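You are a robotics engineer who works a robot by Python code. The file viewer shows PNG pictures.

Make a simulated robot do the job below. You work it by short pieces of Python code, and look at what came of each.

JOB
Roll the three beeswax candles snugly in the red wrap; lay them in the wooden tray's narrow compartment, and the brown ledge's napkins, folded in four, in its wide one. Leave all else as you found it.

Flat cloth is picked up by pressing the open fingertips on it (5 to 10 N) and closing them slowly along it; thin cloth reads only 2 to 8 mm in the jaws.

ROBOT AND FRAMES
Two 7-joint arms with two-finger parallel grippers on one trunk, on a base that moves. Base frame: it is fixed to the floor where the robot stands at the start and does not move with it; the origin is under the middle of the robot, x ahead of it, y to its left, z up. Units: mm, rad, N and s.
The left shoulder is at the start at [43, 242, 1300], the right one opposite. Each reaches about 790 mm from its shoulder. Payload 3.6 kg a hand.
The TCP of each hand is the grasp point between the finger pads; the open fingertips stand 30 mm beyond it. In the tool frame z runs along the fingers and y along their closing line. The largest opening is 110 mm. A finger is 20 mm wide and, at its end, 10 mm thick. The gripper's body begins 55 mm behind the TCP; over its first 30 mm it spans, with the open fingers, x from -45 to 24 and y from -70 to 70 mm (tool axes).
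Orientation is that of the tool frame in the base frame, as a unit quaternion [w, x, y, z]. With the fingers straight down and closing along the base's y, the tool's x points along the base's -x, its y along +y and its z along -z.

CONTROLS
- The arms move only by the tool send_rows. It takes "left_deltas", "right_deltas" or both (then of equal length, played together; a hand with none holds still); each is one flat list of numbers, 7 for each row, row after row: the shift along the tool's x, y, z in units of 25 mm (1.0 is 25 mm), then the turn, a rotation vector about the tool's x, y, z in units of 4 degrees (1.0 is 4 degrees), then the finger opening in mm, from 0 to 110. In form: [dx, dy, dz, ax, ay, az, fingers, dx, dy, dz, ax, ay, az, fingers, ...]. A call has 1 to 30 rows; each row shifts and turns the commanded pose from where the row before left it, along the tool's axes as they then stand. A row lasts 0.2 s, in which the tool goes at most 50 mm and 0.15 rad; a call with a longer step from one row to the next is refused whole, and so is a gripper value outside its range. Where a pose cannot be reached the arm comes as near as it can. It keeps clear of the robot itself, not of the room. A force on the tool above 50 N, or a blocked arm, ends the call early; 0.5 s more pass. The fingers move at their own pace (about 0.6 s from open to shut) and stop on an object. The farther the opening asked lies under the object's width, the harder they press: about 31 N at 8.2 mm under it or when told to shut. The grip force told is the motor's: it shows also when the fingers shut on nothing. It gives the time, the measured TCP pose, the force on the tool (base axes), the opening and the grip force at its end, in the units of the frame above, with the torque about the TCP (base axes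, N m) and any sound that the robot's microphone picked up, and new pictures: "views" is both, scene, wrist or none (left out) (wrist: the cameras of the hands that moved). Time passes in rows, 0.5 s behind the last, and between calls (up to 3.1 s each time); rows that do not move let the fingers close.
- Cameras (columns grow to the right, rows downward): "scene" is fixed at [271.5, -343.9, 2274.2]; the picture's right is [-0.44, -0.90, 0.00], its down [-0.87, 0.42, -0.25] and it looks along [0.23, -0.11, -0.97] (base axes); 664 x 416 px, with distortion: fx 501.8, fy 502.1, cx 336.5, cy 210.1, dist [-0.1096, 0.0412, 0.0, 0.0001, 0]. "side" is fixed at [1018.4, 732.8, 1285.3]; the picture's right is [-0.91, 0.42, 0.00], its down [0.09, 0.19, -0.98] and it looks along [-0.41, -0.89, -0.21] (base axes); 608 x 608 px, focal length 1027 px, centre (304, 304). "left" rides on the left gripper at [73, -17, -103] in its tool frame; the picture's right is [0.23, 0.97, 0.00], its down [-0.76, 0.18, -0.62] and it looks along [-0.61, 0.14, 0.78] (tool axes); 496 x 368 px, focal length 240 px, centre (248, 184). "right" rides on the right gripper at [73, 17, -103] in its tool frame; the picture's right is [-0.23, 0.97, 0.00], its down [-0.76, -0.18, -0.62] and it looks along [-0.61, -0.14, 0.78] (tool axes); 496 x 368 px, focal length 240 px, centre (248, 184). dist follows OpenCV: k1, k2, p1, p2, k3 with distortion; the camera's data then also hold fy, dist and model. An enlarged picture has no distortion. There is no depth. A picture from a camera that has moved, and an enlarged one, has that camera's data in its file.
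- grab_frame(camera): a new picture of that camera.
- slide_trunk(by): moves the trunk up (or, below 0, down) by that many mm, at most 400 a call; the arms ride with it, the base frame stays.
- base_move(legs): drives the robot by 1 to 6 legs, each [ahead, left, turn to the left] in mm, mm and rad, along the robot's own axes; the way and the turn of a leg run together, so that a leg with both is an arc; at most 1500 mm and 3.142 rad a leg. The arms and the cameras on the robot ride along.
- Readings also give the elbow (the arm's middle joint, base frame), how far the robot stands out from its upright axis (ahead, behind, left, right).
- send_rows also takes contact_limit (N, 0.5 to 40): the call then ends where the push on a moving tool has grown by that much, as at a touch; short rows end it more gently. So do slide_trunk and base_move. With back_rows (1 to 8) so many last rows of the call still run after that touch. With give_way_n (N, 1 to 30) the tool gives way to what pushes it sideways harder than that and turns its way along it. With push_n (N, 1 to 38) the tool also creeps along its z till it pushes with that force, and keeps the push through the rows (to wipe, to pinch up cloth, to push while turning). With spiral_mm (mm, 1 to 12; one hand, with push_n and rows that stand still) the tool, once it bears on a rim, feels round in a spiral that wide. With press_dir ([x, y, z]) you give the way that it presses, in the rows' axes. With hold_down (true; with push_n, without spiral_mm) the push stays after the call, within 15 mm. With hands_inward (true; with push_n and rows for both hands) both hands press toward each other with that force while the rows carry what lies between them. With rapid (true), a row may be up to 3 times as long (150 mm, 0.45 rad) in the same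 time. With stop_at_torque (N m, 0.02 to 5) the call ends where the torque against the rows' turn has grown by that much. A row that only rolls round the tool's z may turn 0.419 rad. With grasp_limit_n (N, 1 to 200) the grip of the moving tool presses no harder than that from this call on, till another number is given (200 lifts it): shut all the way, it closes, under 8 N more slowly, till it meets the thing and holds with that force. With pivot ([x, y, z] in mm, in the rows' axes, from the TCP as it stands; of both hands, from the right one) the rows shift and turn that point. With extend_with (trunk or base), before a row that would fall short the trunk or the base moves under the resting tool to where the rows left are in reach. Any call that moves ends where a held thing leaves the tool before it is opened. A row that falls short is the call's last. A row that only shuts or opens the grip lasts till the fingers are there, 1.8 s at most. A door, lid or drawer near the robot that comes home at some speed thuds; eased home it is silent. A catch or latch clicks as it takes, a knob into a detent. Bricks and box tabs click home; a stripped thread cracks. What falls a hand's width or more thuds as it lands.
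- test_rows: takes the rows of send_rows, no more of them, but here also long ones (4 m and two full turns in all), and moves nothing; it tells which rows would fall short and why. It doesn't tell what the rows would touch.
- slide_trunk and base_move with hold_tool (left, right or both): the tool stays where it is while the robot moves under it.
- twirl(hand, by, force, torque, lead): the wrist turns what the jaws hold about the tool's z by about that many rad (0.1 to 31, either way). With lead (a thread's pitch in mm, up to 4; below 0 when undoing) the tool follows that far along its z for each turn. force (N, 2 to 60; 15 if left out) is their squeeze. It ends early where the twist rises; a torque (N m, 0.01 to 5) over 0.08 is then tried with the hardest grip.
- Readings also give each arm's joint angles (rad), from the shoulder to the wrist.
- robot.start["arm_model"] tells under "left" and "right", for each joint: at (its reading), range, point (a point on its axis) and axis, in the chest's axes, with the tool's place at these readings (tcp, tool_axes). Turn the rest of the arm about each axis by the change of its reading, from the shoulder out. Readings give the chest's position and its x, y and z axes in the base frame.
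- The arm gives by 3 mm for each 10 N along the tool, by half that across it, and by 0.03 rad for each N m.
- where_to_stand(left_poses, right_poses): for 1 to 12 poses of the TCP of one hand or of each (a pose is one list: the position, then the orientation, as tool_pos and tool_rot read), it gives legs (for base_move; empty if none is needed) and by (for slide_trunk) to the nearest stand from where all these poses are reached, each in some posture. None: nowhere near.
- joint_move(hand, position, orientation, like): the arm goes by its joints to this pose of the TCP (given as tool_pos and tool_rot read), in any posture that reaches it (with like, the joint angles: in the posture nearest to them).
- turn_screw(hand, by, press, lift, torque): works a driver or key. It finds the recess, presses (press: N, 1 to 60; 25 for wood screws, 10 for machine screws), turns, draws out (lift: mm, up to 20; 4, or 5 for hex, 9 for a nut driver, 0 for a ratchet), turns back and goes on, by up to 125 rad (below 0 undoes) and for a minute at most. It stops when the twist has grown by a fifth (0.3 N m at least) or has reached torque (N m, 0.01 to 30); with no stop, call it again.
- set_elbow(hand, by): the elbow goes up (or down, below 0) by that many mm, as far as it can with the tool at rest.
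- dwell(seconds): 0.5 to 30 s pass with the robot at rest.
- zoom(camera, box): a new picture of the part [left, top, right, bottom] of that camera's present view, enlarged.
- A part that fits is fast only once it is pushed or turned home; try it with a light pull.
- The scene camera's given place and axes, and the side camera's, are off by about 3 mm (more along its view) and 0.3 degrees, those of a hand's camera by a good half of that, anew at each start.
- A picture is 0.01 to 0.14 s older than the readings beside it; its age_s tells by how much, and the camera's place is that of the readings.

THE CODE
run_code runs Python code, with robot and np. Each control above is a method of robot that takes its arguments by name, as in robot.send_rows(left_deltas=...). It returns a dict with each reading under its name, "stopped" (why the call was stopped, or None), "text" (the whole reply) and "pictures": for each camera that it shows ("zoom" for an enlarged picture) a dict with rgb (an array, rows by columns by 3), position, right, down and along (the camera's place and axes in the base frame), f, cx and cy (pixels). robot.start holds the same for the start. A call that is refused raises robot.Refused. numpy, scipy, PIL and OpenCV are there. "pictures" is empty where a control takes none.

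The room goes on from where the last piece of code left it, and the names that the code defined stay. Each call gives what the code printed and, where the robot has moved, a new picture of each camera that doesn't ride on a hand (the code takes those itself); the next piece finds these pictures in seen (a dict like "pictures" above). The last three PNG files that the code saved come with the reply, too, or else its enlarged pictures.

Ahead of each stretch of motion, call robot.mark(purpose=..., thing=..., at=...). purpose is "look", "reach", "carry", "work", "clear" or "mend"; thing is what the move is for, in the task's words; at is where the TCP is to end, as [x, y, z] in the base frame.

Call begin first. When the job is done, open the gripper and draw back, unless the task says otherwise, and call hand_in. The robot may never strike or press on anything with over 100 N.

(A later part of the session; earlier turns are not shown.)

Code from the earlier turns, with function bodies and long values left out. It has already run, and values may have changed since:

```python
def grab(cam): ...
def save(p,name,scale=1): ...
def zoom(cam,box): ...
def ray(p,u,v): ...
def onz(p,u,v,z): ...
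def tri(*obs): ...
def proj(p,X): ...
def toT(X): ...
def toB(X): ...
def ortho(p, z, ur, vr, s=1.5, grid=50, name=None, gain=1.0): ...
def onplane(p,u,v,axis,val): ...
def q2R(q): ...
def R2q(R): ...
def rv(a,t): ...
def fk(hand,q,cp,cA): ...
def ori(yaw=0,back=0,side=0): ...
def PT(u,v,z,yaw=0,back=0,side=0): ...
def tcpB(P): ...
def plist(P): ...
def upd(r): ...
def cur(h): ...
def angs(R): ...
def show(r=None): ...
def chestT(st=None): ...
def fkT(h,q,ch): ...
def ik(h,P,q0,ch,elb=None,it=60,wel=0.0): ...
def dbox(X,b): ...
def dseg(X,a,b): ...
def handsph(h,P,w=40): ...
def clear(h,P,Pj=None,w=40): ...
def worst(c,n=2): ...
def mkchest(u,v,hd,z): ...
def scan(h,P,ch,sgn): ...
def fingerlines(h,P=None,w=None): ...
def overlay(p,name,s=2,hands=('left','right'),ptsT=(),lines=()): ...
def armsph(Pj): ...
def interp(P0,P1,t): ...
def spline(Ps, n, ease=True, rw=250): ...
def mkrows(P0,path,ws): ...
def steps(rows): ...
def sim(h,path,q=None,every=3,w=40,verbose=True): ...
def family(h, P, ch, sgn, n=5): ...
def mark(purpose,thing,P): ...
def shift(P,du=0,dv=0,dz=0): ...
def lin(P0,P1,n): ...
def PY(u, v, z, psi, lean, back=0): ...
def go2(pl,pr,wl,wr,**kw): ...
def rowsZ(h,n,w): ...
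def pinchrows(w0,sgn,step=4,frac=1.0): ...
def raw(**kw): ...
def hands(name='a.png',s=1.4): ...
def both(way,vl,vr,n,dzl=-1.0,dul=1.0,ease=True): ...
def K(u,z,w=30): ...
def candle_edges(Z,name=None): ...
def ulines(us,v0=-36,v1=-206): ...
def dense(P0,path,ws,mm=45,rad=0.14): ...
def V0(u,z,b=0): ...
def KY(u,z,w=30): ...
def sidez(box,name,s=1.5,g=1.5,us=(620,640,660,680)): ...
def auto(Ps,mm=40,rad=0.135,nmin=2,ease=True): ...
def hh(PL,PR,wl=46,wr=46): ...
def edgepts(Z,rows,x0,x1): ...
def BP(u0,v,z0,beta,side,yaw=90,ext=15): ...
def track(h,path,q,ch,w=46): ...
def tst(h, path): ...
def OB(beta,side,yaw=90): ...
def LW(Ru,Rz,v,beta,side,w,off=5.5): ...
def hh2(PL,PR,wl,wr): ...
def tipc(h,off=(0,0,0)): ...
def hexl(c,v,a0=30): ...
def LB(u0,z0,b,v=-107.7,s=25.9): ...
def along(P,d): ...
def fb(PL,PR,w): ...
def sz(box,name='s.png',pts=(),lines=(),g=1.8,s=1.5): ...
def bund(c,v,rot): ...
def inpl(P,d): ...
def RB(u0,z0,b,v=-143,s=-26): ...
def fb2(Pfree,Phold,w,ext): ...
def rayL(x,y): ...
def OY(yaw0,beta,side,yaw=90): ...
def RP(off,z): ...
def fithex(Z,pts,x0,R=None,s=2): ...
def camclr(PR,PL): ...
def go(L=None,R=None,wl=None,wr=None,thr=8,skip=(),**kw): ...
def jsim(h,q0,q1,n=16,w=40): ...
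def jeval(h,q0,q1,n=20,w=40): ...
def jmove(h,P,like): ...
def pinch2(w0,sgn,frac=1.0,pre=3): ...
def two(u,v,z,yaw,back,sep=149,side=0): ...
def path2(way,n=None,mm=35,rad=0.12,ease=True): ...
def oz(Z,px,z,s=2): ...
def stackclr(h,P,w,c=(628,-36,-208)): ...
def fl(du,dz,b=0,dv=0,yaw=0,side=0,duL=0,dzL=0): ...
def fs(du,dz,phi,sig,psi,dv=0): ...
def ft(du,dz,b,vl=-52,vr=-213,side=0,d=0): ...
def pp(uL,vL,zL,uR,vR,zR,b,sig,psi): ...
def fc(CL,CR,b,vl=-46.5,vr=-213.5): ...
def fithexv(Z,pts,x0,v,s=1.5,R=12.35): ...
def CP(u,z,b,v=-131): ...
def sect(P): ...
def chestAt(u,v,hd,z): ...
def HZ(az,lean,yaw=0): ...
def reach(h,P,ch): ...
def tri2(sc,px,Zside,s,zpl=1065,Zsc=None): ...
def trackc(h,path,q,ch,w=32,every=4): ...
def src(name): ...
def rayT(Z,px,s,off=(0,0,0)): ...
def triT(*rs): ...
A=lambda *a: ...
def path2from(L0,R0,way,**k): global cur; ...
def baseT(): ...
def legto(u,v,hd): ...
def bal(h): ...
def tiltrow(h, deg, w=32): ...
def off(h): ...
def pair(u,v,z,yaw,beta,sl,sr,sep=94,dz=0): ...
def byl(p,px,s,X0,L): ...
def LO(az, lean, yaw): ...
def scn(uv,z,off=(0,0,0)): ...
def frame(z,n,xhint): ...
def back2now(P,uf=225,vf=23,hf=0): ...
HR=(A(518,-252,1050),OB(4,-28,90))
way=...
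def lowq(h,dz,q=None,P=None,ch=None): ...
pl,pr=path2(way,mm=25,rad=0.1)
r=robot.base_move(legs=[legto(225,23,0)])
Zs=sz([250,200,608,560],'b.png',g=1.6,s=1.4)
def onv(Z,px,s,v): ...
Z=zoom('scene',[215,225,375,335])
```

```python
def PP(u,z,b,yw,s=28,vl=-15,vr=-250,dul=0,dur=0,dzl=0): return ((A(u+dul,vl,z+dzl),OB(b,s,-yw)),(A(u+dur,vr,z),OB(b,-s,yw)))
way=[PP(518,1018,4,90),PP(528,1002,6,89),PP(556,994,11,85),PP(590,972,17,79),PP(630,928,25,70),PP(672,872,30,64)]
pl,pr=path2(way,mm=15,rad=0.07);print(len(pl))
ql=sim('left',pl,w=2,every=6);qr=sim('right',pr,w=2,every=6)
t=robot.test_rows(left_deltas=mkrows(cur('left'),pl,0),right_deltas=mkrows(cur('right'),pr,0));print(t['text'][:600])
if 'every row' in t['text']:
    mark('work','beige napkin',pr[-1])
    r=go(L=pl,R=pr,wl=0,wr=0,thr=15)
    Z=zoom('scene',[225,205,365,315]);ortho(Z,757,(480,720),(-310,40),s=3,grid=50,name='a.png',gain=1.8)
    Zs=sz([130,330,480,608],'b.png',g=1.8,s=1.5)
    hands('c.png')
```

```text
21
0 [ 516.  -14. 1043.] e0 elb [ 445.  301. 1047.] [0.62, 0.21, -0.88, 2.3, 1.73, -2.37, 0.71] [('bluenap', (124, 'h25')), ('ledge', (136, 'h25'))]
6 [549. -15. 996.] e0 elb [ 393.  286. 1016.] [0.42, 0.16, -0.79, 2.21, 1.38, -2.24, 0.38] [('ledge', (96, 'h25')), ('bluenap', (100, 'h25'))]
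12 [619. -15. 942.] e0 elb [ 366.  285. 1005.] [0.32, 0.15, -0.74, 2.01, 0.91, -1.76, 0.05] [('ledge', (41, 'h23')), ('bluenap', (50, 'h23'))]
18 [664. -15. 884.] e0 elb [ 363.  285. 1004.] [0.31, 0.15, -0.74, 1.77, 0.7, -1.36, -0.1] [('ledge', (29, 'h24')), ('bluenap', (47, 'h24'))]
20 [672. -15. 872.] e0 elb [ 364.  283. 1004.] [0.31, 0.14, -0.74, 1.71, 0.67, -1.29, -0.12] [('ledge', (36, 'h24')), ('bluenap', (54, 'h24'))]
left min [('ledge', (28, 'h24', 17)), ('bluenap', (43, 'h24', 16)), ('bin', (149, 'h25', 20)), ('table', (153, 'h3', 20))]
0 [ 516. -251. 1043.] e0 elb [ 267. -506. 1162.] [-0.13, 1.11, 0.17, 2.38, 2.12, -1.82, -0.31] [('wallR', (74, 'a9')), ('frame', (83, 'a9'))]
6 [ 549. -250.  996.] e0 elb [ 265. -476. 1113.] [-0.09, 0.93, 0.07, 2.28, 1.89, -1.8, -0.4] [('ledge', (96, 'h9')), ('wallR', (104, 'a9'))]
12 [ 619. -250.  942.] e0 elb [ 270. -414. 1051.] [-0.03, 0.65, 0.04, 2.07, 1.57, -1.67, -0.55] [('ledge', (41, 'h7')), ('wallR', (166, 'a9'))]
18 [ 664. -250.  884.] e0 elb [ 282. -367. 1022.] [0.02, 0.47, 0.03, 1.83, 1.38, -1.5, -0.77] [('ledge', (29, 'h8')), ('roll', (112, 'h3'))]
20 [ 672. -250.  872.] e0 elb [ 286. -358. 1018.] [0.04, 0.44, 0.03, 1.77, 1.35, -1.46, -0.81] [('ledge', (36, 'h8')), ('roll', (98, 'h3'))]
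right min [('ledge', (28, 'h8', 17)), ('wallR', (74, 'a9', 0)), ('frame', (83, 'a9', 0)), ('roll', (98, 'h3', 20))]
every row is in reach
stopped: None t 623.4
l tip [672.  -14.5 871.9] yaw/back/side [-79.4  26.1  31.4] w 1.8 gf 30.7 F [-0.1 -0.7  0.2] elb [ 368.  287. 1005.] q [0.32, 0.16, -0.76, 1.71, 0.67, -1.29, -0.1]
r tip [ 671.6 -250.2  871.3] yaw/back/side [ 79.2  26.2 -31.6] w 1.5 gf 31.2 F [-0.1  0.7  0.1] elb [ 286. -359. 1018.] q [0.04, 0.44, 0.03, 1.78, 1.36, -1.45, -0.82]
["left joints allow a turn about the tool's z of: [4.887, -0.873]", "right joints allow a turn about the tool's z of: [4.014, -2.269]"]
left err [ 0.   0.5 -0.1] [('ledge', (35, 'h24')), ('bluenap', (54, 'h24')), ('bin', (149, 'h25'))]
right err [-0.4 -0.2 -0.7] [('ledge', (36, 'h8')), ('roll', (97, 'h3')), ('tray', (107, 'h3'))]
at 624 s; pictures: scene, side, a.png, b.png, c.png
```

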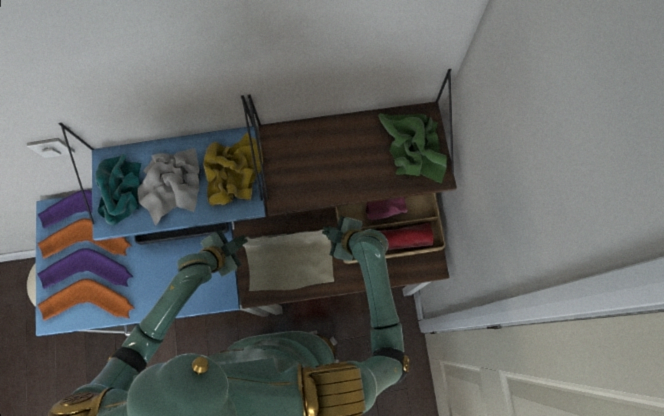

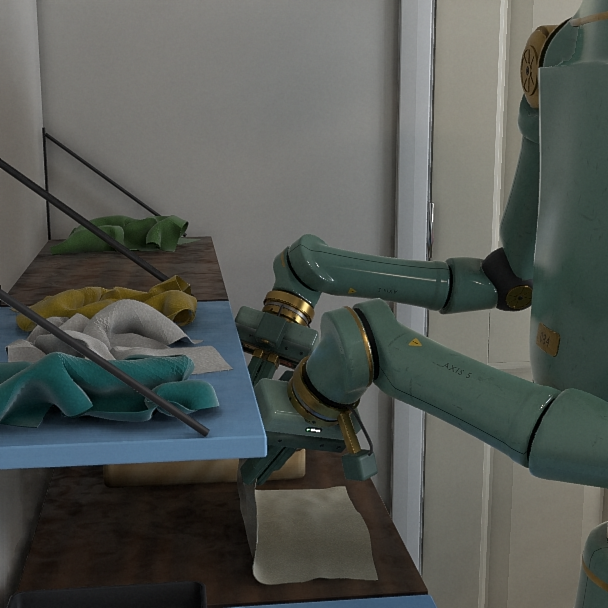

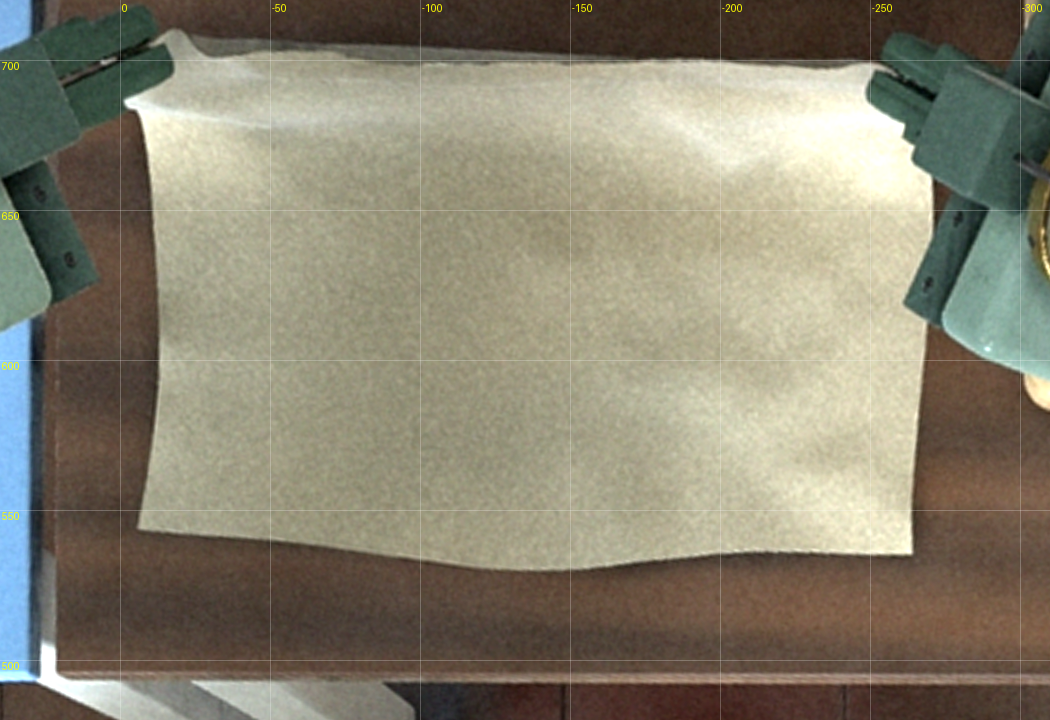

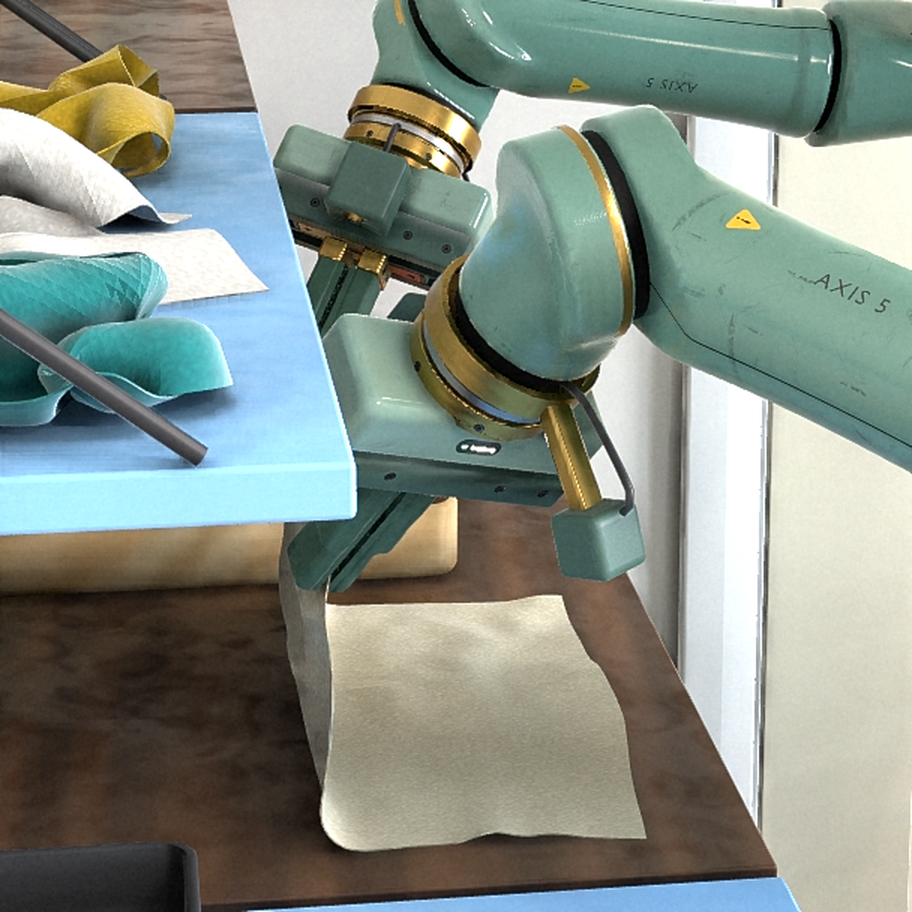

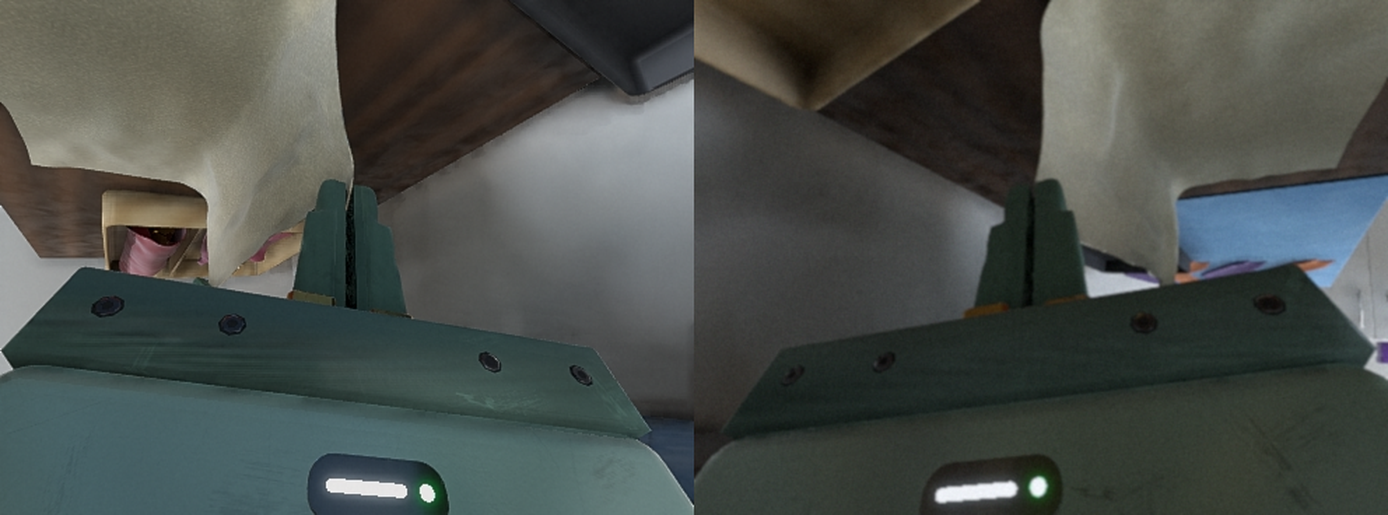

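```python
kw=dict(vl=-12.5,vr=-247,dul=3,dur=-3)
way=[PP(655,868,28,67,29,-14,-249),PP(604,842,25,76,30,**kw),PP(565,806,23,81,30,**kw),PP(548,777,22,83,30,**kw)]
pl,pr=path2(way,mm=15,rad=0.07);print(len(pl))
ql=sim('left',pl,w=2,every=6);qr=sim('right',pr,w=2,every=6)
t=robot.test_rows(left_deltas=mkrows(cur('left'),pl,0),right_deltas=mkrows(cur('right'),pr,0));print(t['text'][:600])
if 'every row' in t['text']:
    mark('work','beige napkin',pr[-1])
    r=go(L=pl,R=pr,wl=0,wr=0,thr=15)
    Z=zoom('scene',[225,205,365,315]);ortho(Z,762,(480,720),(-310,40),s=3,grid=50,name='a.png',gain=1.8)
    Zs=sz([180,400,480,608],'b.png',g=1.8,s=1.5)
    hands('c.png')
```

```text
14
0 [665. -14. 871.] e0 elb [ 364.  290. 1005.] [0.32, 0.17, -0.76, 1.73, 0.68, -1.29, -0.12] [('ledge', (39, 'h24')), ('bluenap', (57, 'h24'))]
6 [603. -12. 839.] e0 elb [ 334.  317. 1000.] [0.22, 0.26, -0.85, 1.8, 0.67, -1.23, -0.23] [('ledge', (96, 'h24')), ('bluenap', (113, 'h24'))]
12 [554. -12. 783.] e0 elb [307. 325. 997.] [0.14, 0.29, -0.94, 1.73, 0.55, -1.05, -0.34] [('table', (72, 'h9')), ('bin', (157, 'h25'))]
13 [551. -12. 777.] e0 elb [306. 325. 997.] [0.14, 0.29, -0.94, 1.71, 0.55, -1.03, -0.35] [('table', (67, 'h9')), ('bin', (156, 'h25'))]
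left min [('ledge', (39, 'h24', 0)), ('bluenap', (57, 'h24', 0)), ('table', (67, 'h9', 13)), ('bin', (150, 'h25', 0))]
0 [ 665. -250.  870.] e0 elb [ 282. -361. 1019.] [0.02, 0.45, 0.03, 1.78, 1.37, -1.46, -0.83] [('ledge', (40, 'h8')), ('roll', (97, 'h3'))]
6 [ 597. -247.  839.] e0 elb [ 228. -367. 1024.] [-0.17, 0.47, 0.06, 1.86, 1.4, -1.42, -1.05] [('roll', (92, 'h17')), ('tray', (94, 'h3'))]
12 [ 548. -247.  783.] e0 elb [ 194. -352. 1024.] [-0.29, 0.42, 0.07, 1.79, 1.36, -1.31, -1.33] [('roll', (55, 'h9')), ('tray', (60, 'h9'))]
13 [ 545. -247.  777.] e0 elb [ 193. -350. 1023.] [-0.29, 0.41, 0.07, 1.77, 1.36, -1.3, -1.36] [('roll', (51, 'h9')), ('tray', (54, 'h9'))]
right min [('ledge', (40, 'h8', 0)), ('roll', (51, 'h9', 13)), ('tray', (54, 'h9', 13)), ('table', (69, 'h3', 13))]
every row is in reach
stopped: None t 627.0
l tip [551.2 -14.  777. ] yaw/back/side [-93.9  19.   32.3] w 1.8 gf 30.7 F [-0.2 -0.7  0.3] elb [307. 325. 997.] q [0.14, 0.29, -0.95, 1.71, 0.55, -1.02, -0.34]
r tip [ 545.  -246.6  777.9] yaw/back/side [ 94.   18.9 -32. ] w 1.5 gf 30.9 F [0.  0.3 0.2] elb [ 192. -351. 1023.] q [-0.3, 0.41, 0.06, 1.77, 1.36, -1.3, -1.35]
["left joints allow a turn about the tool's z of: [4.538, -1.222]", "right joints allow a turn about the tool's z of: [4.363, -1.745]"]
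left err [ 0.2 -1.5  0. ] [('table', (67, 'h9')), ('bin', (156, 'h25')), ('ledge', (172, 'h24'))]
right err [-0.   0.4  0.9] [('roll', (52, 'h9')), ('tray', (54, 'h9')), ('table', (69, 'h3'))]
at 627 s; pictures: scene, side, a.png, b.png, c.png
```

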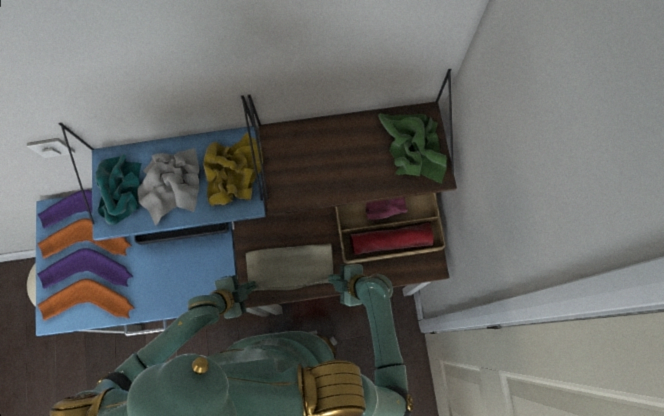

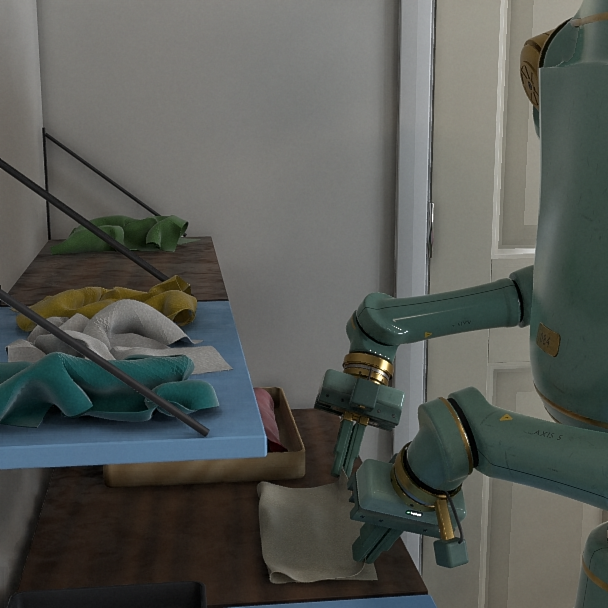

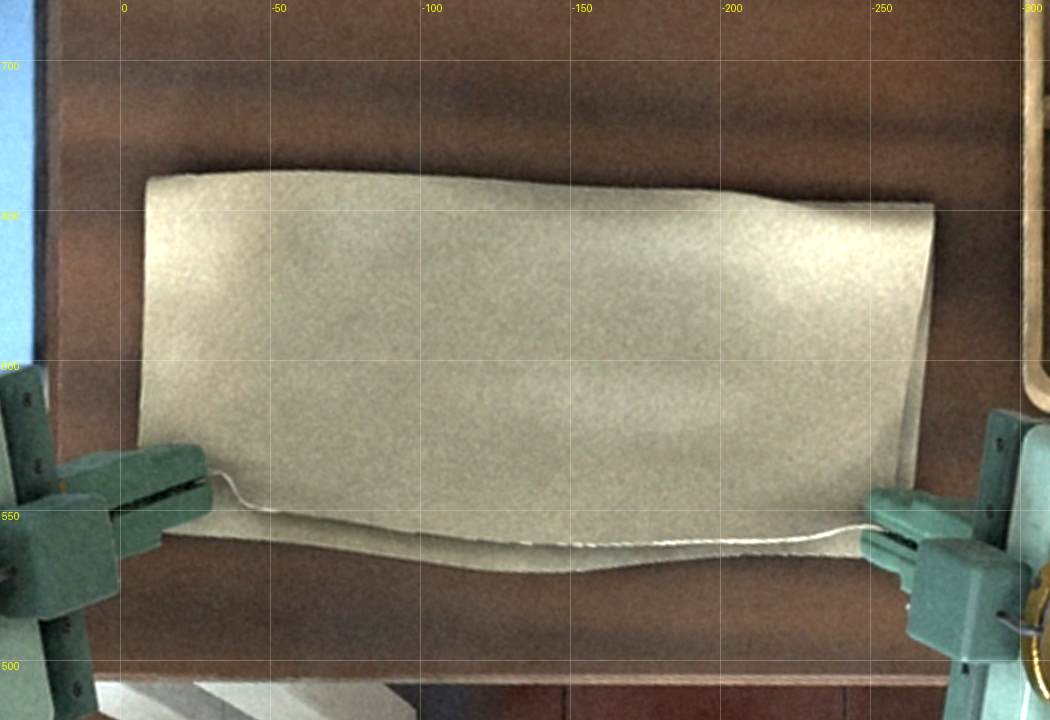

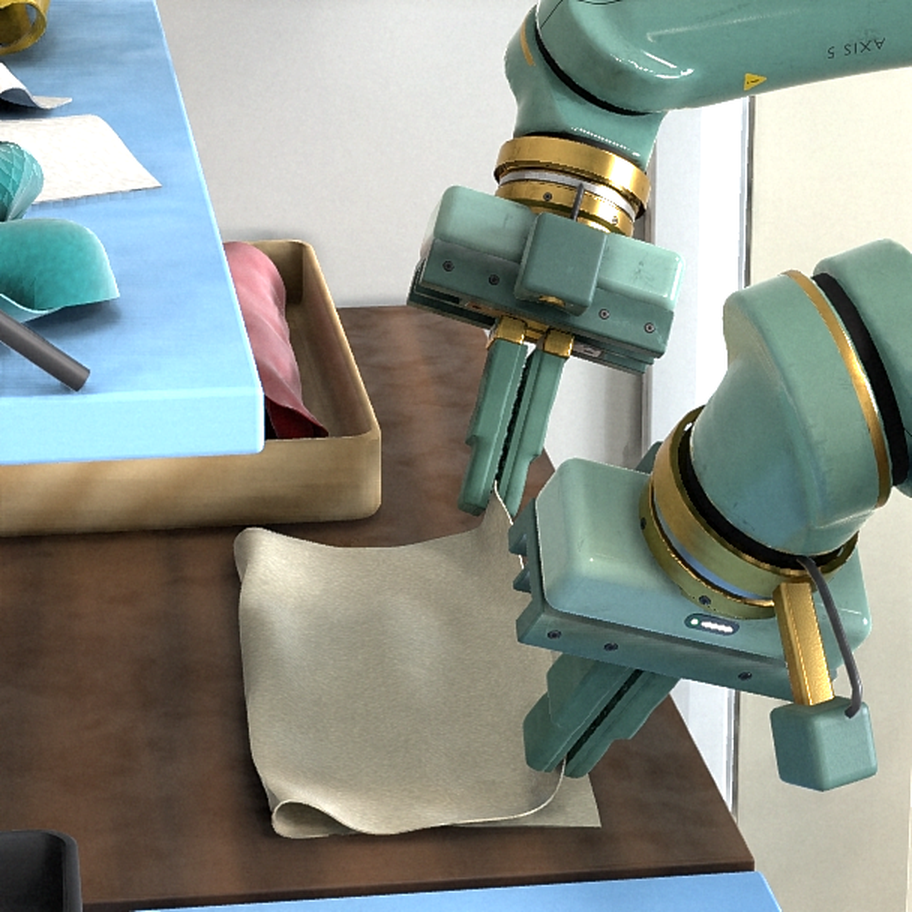

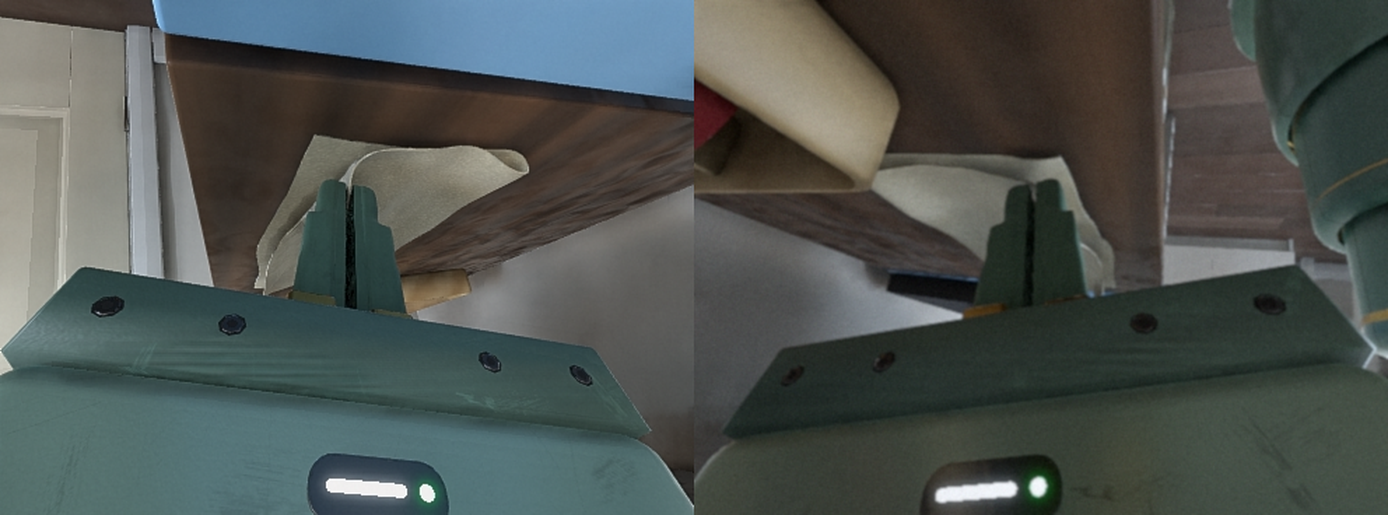

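```python
kw=dict(vl=-13.5,vr=-248,dul=2,dur=-2)
w1=[PP(590,812,24,79,30,**kw),PP(630,848,27,72,30,**kw),PP(670,870,30,65,29,**kw)]
p1l,p1r=path2(w1,mm=22,rad=0.07)
w2=[PP(624,842,26,73,30,**kw),PP(586,806,24,80,30,**kw),PP(556,776,22,83,30,**kw)]
p2l,p2r=path2from(p1l[-1],p1r[-1],w2,mm=16,rad=0.07)
pl=p1l+[p1l[-1]]+p2l;pr=p1r+[p1r[-1]]+p2r;print(len(pl))
t=robot.test_rows(left_deltas=mkrows(cur('left'),pl,0),right_deltas=mkrows(cur('right'),pr,0));print(t['text'][:600])
if 'every row' in t['text']:
    mark('mend','beige napkin',pr[-1])
    r=go(L=pl,R=pr,wl=0,wr=0,thr=15)
    Z=zoom('scene',[225,205,365,315]);ortho(Z,762,(480,720),(-310,40),s=3,grid=50,name='a.png',gain=1.8)
    Zs=sz([180,400,480,608],'b.png',g=1.8,s=1.5)
    hands('c.png')
```

```text
22
every row is in reach
stopped: None t 631.8
l tip [557.6 -13.2 776.6] yaw/back/side [-94.5  19.1  31.9] w 1.8 gf 30.5 F [-0.  -0.9  0.2] elb [312. 323. 998.] q [0.16, 0.28, -0.95, 1.69, 0.56, -1.03, -0.35]
r tip [ 554.4 -247.9  776.4] yaw/back/side [ 94.7  19.2 -31.9] w 1.5 gf 31.3 F [ 0.2  0.9 -0.1] elb [ 201. -352. 1022.] q [-0.26, 0.42, 0.05, 1.74, 1.36, -1.3, -1.36]
["left joints allow a turn about the tool's z of: [4.538, -1.222]", "right joints allow a turn about the tool's z of: [4.363, -1.745]"]
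left err [-0.4  0.3  0.6] [('table', (65, 'h9')), ('bin', (150, 'h25')), ('ledge', (167, 'h0'))]
right err [0.4 0.1 0.4] [('roll', (47, 'h9')), ('tray', (49, 'h27')), ('table', (65, 'h25'))]
at 632 s; pictures: scene, side, a.png, b.png, c.png
```

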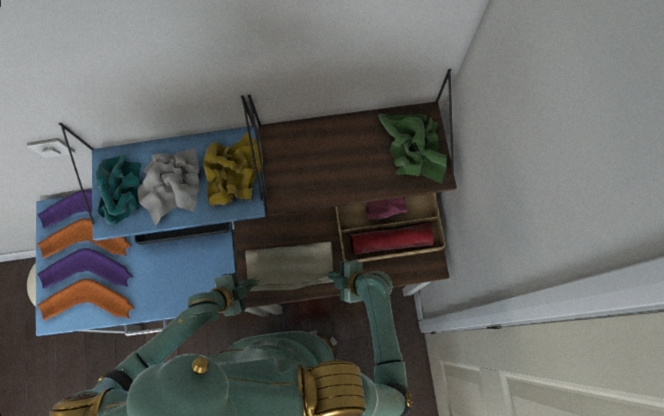

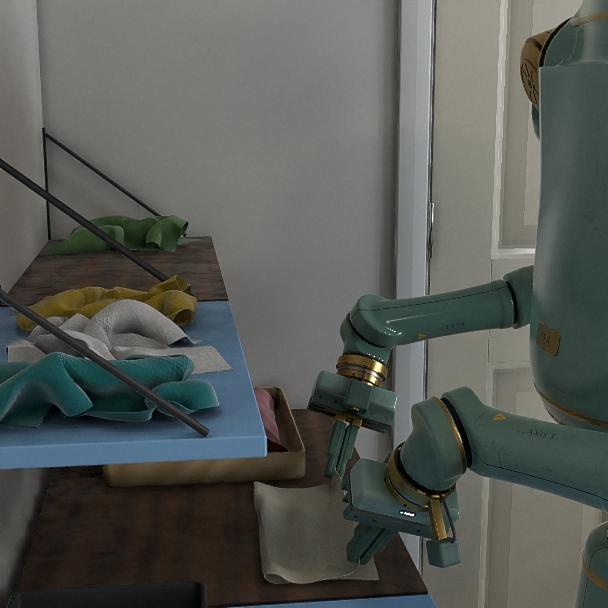

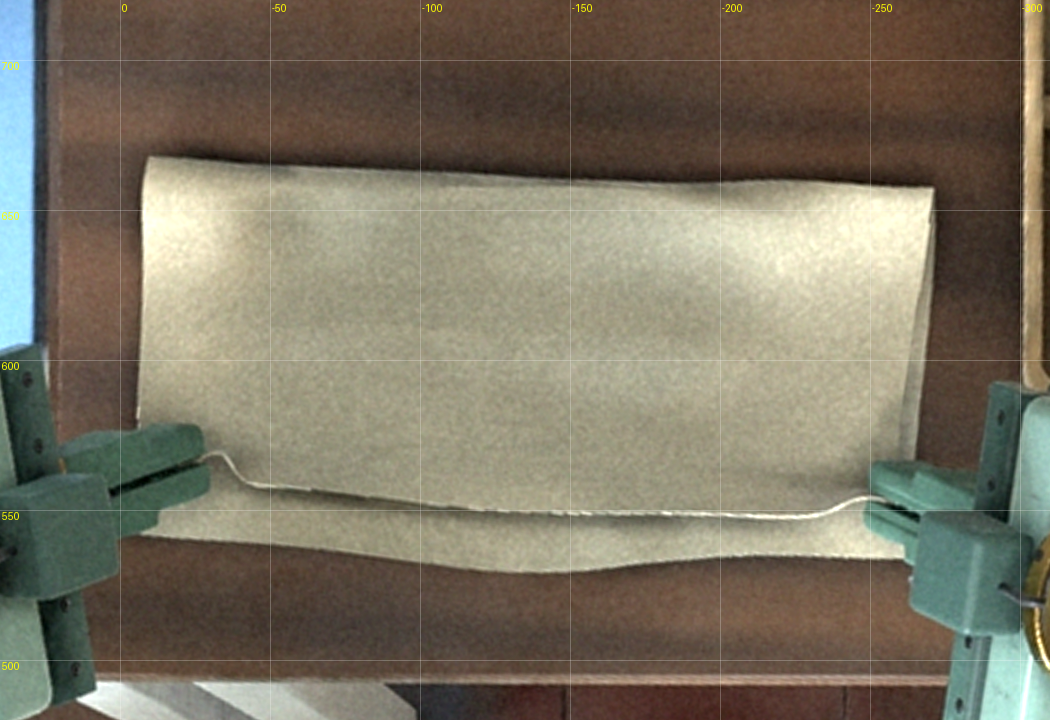

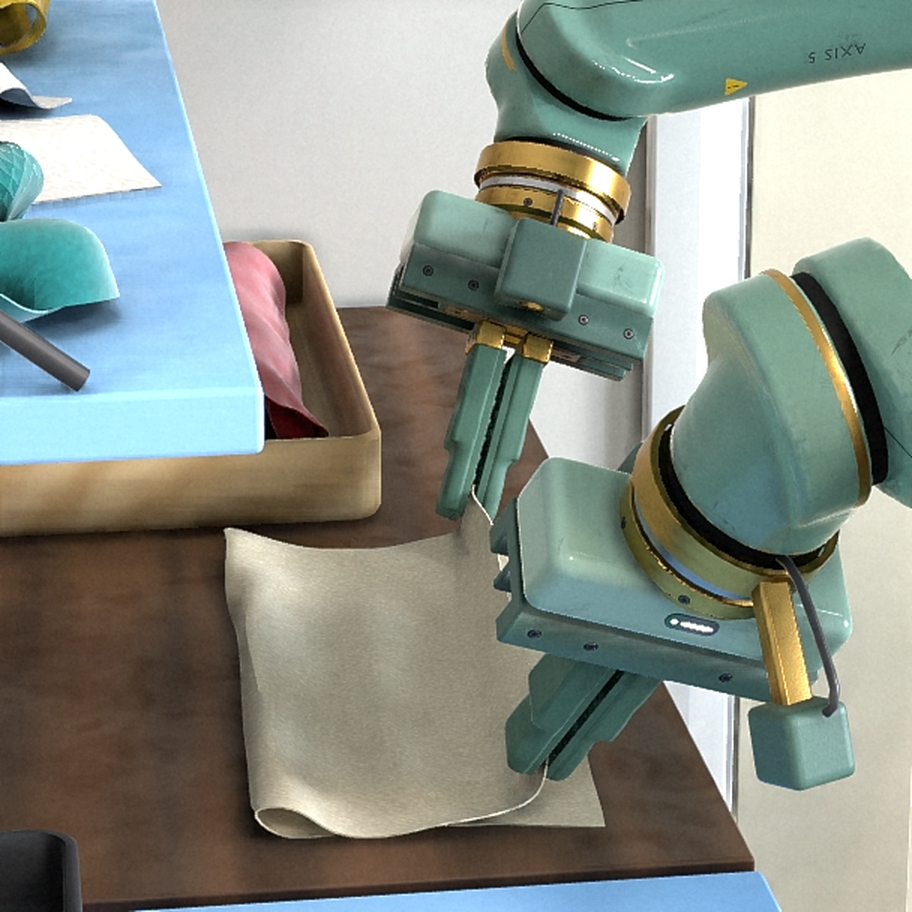

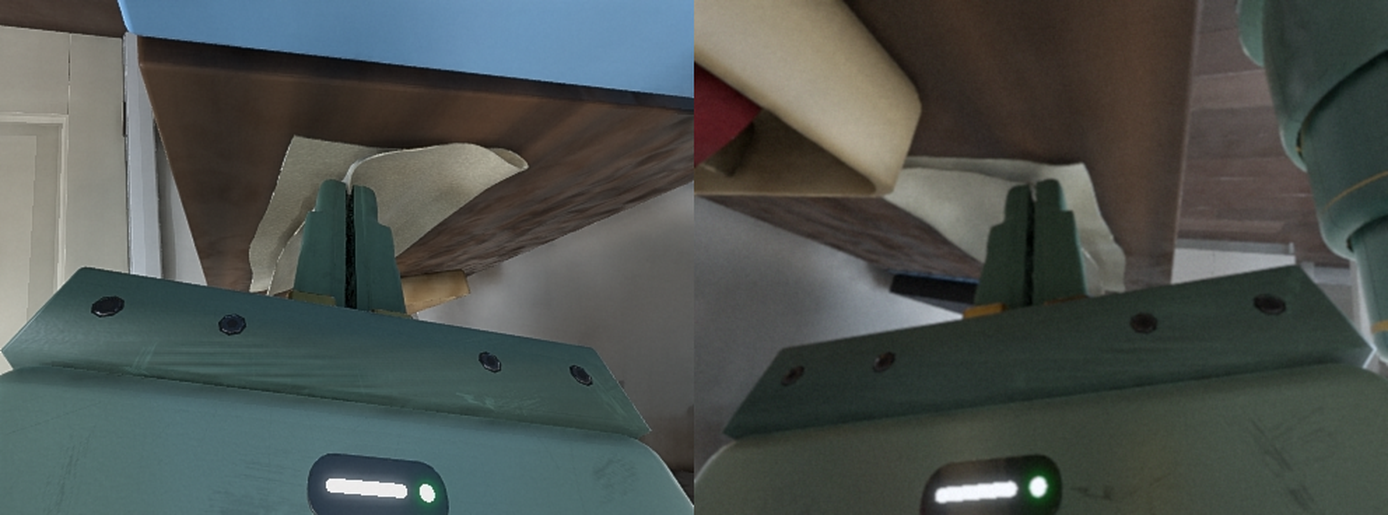

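```python
L0,R0=cur('left'),cur('right')
pl=[L0,L0,shift(L0,-3,3,8),shift(L0,-5,6,25),shift(L0,-2,8,48),shift(L0,4,8,66)]
pr=[R0,R0,shift(R0,-3,-3,8),shift(R0,-5,-5,25),shift(R0,-2,-5,48),shift(R0,4,-3,66)]
t=robot.test_rows(left_deltas=mkrows(L0,pl,18),right_deltas=mkrows(R0,pr,18));print(t['text'][:300])
if 'every row' in t['text']:
    mark('clear','beige napkin',pr[-1])
    r=go(L=pl,R=pr,wl=18,wr=18,thr=15)
    Z=zoom('scene',[225,205,365,315]);ortho(Z,759,(480,720),(-310,40),s=3,grid=50,name='a.png',gain=1.8)
    Zs=sz([180,400,480,608],'b.png',g=1.8,s=1.5)
    hands('c.png')
```

```text
every row is in reach
stopped: None t 633.7
l tip [561.2  -5.4 842.5] yaw/back/side [-94.4  19.1  31.7] w 17.8 gf 0.0 F [ 0.2 -0.5  0. ] elb [ 317.  335. 1001.] q [0.17, 0.32, -0.9, 1.93, 0.67, -1.29, -0.24]
r tip [ 558.8 -250.8  843. ] yaw/back/side [ 94.7  18.9 -31.7] w 18.5 gf 0.1 F [ 0.4  0.2 -0.2] elb [ 198. -380. 1036.] q [-0.29, 0.51, 0.09, 1.96, 1.43, -1.43, -1.12]
["left joints allow a turn about the tool's z of: [4.538, -1.222]", "right joints allow a turn about the tool's z of: [4.189, -1.92]"]
left err [-0.3 -0.3 -0.2] [('ledge', (125, 'h24')), ('table', (129, 'h9')), ('bluenap', (140, 'h24'))]
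right err [0.4 0.1 0.5] [('roll', (108, 'h13')), ('tray', (111, 'h27')), ('ledge', (126, 'h8'))]
at 634 s; pictures: scene, side, a.png, b.png, c.png
```

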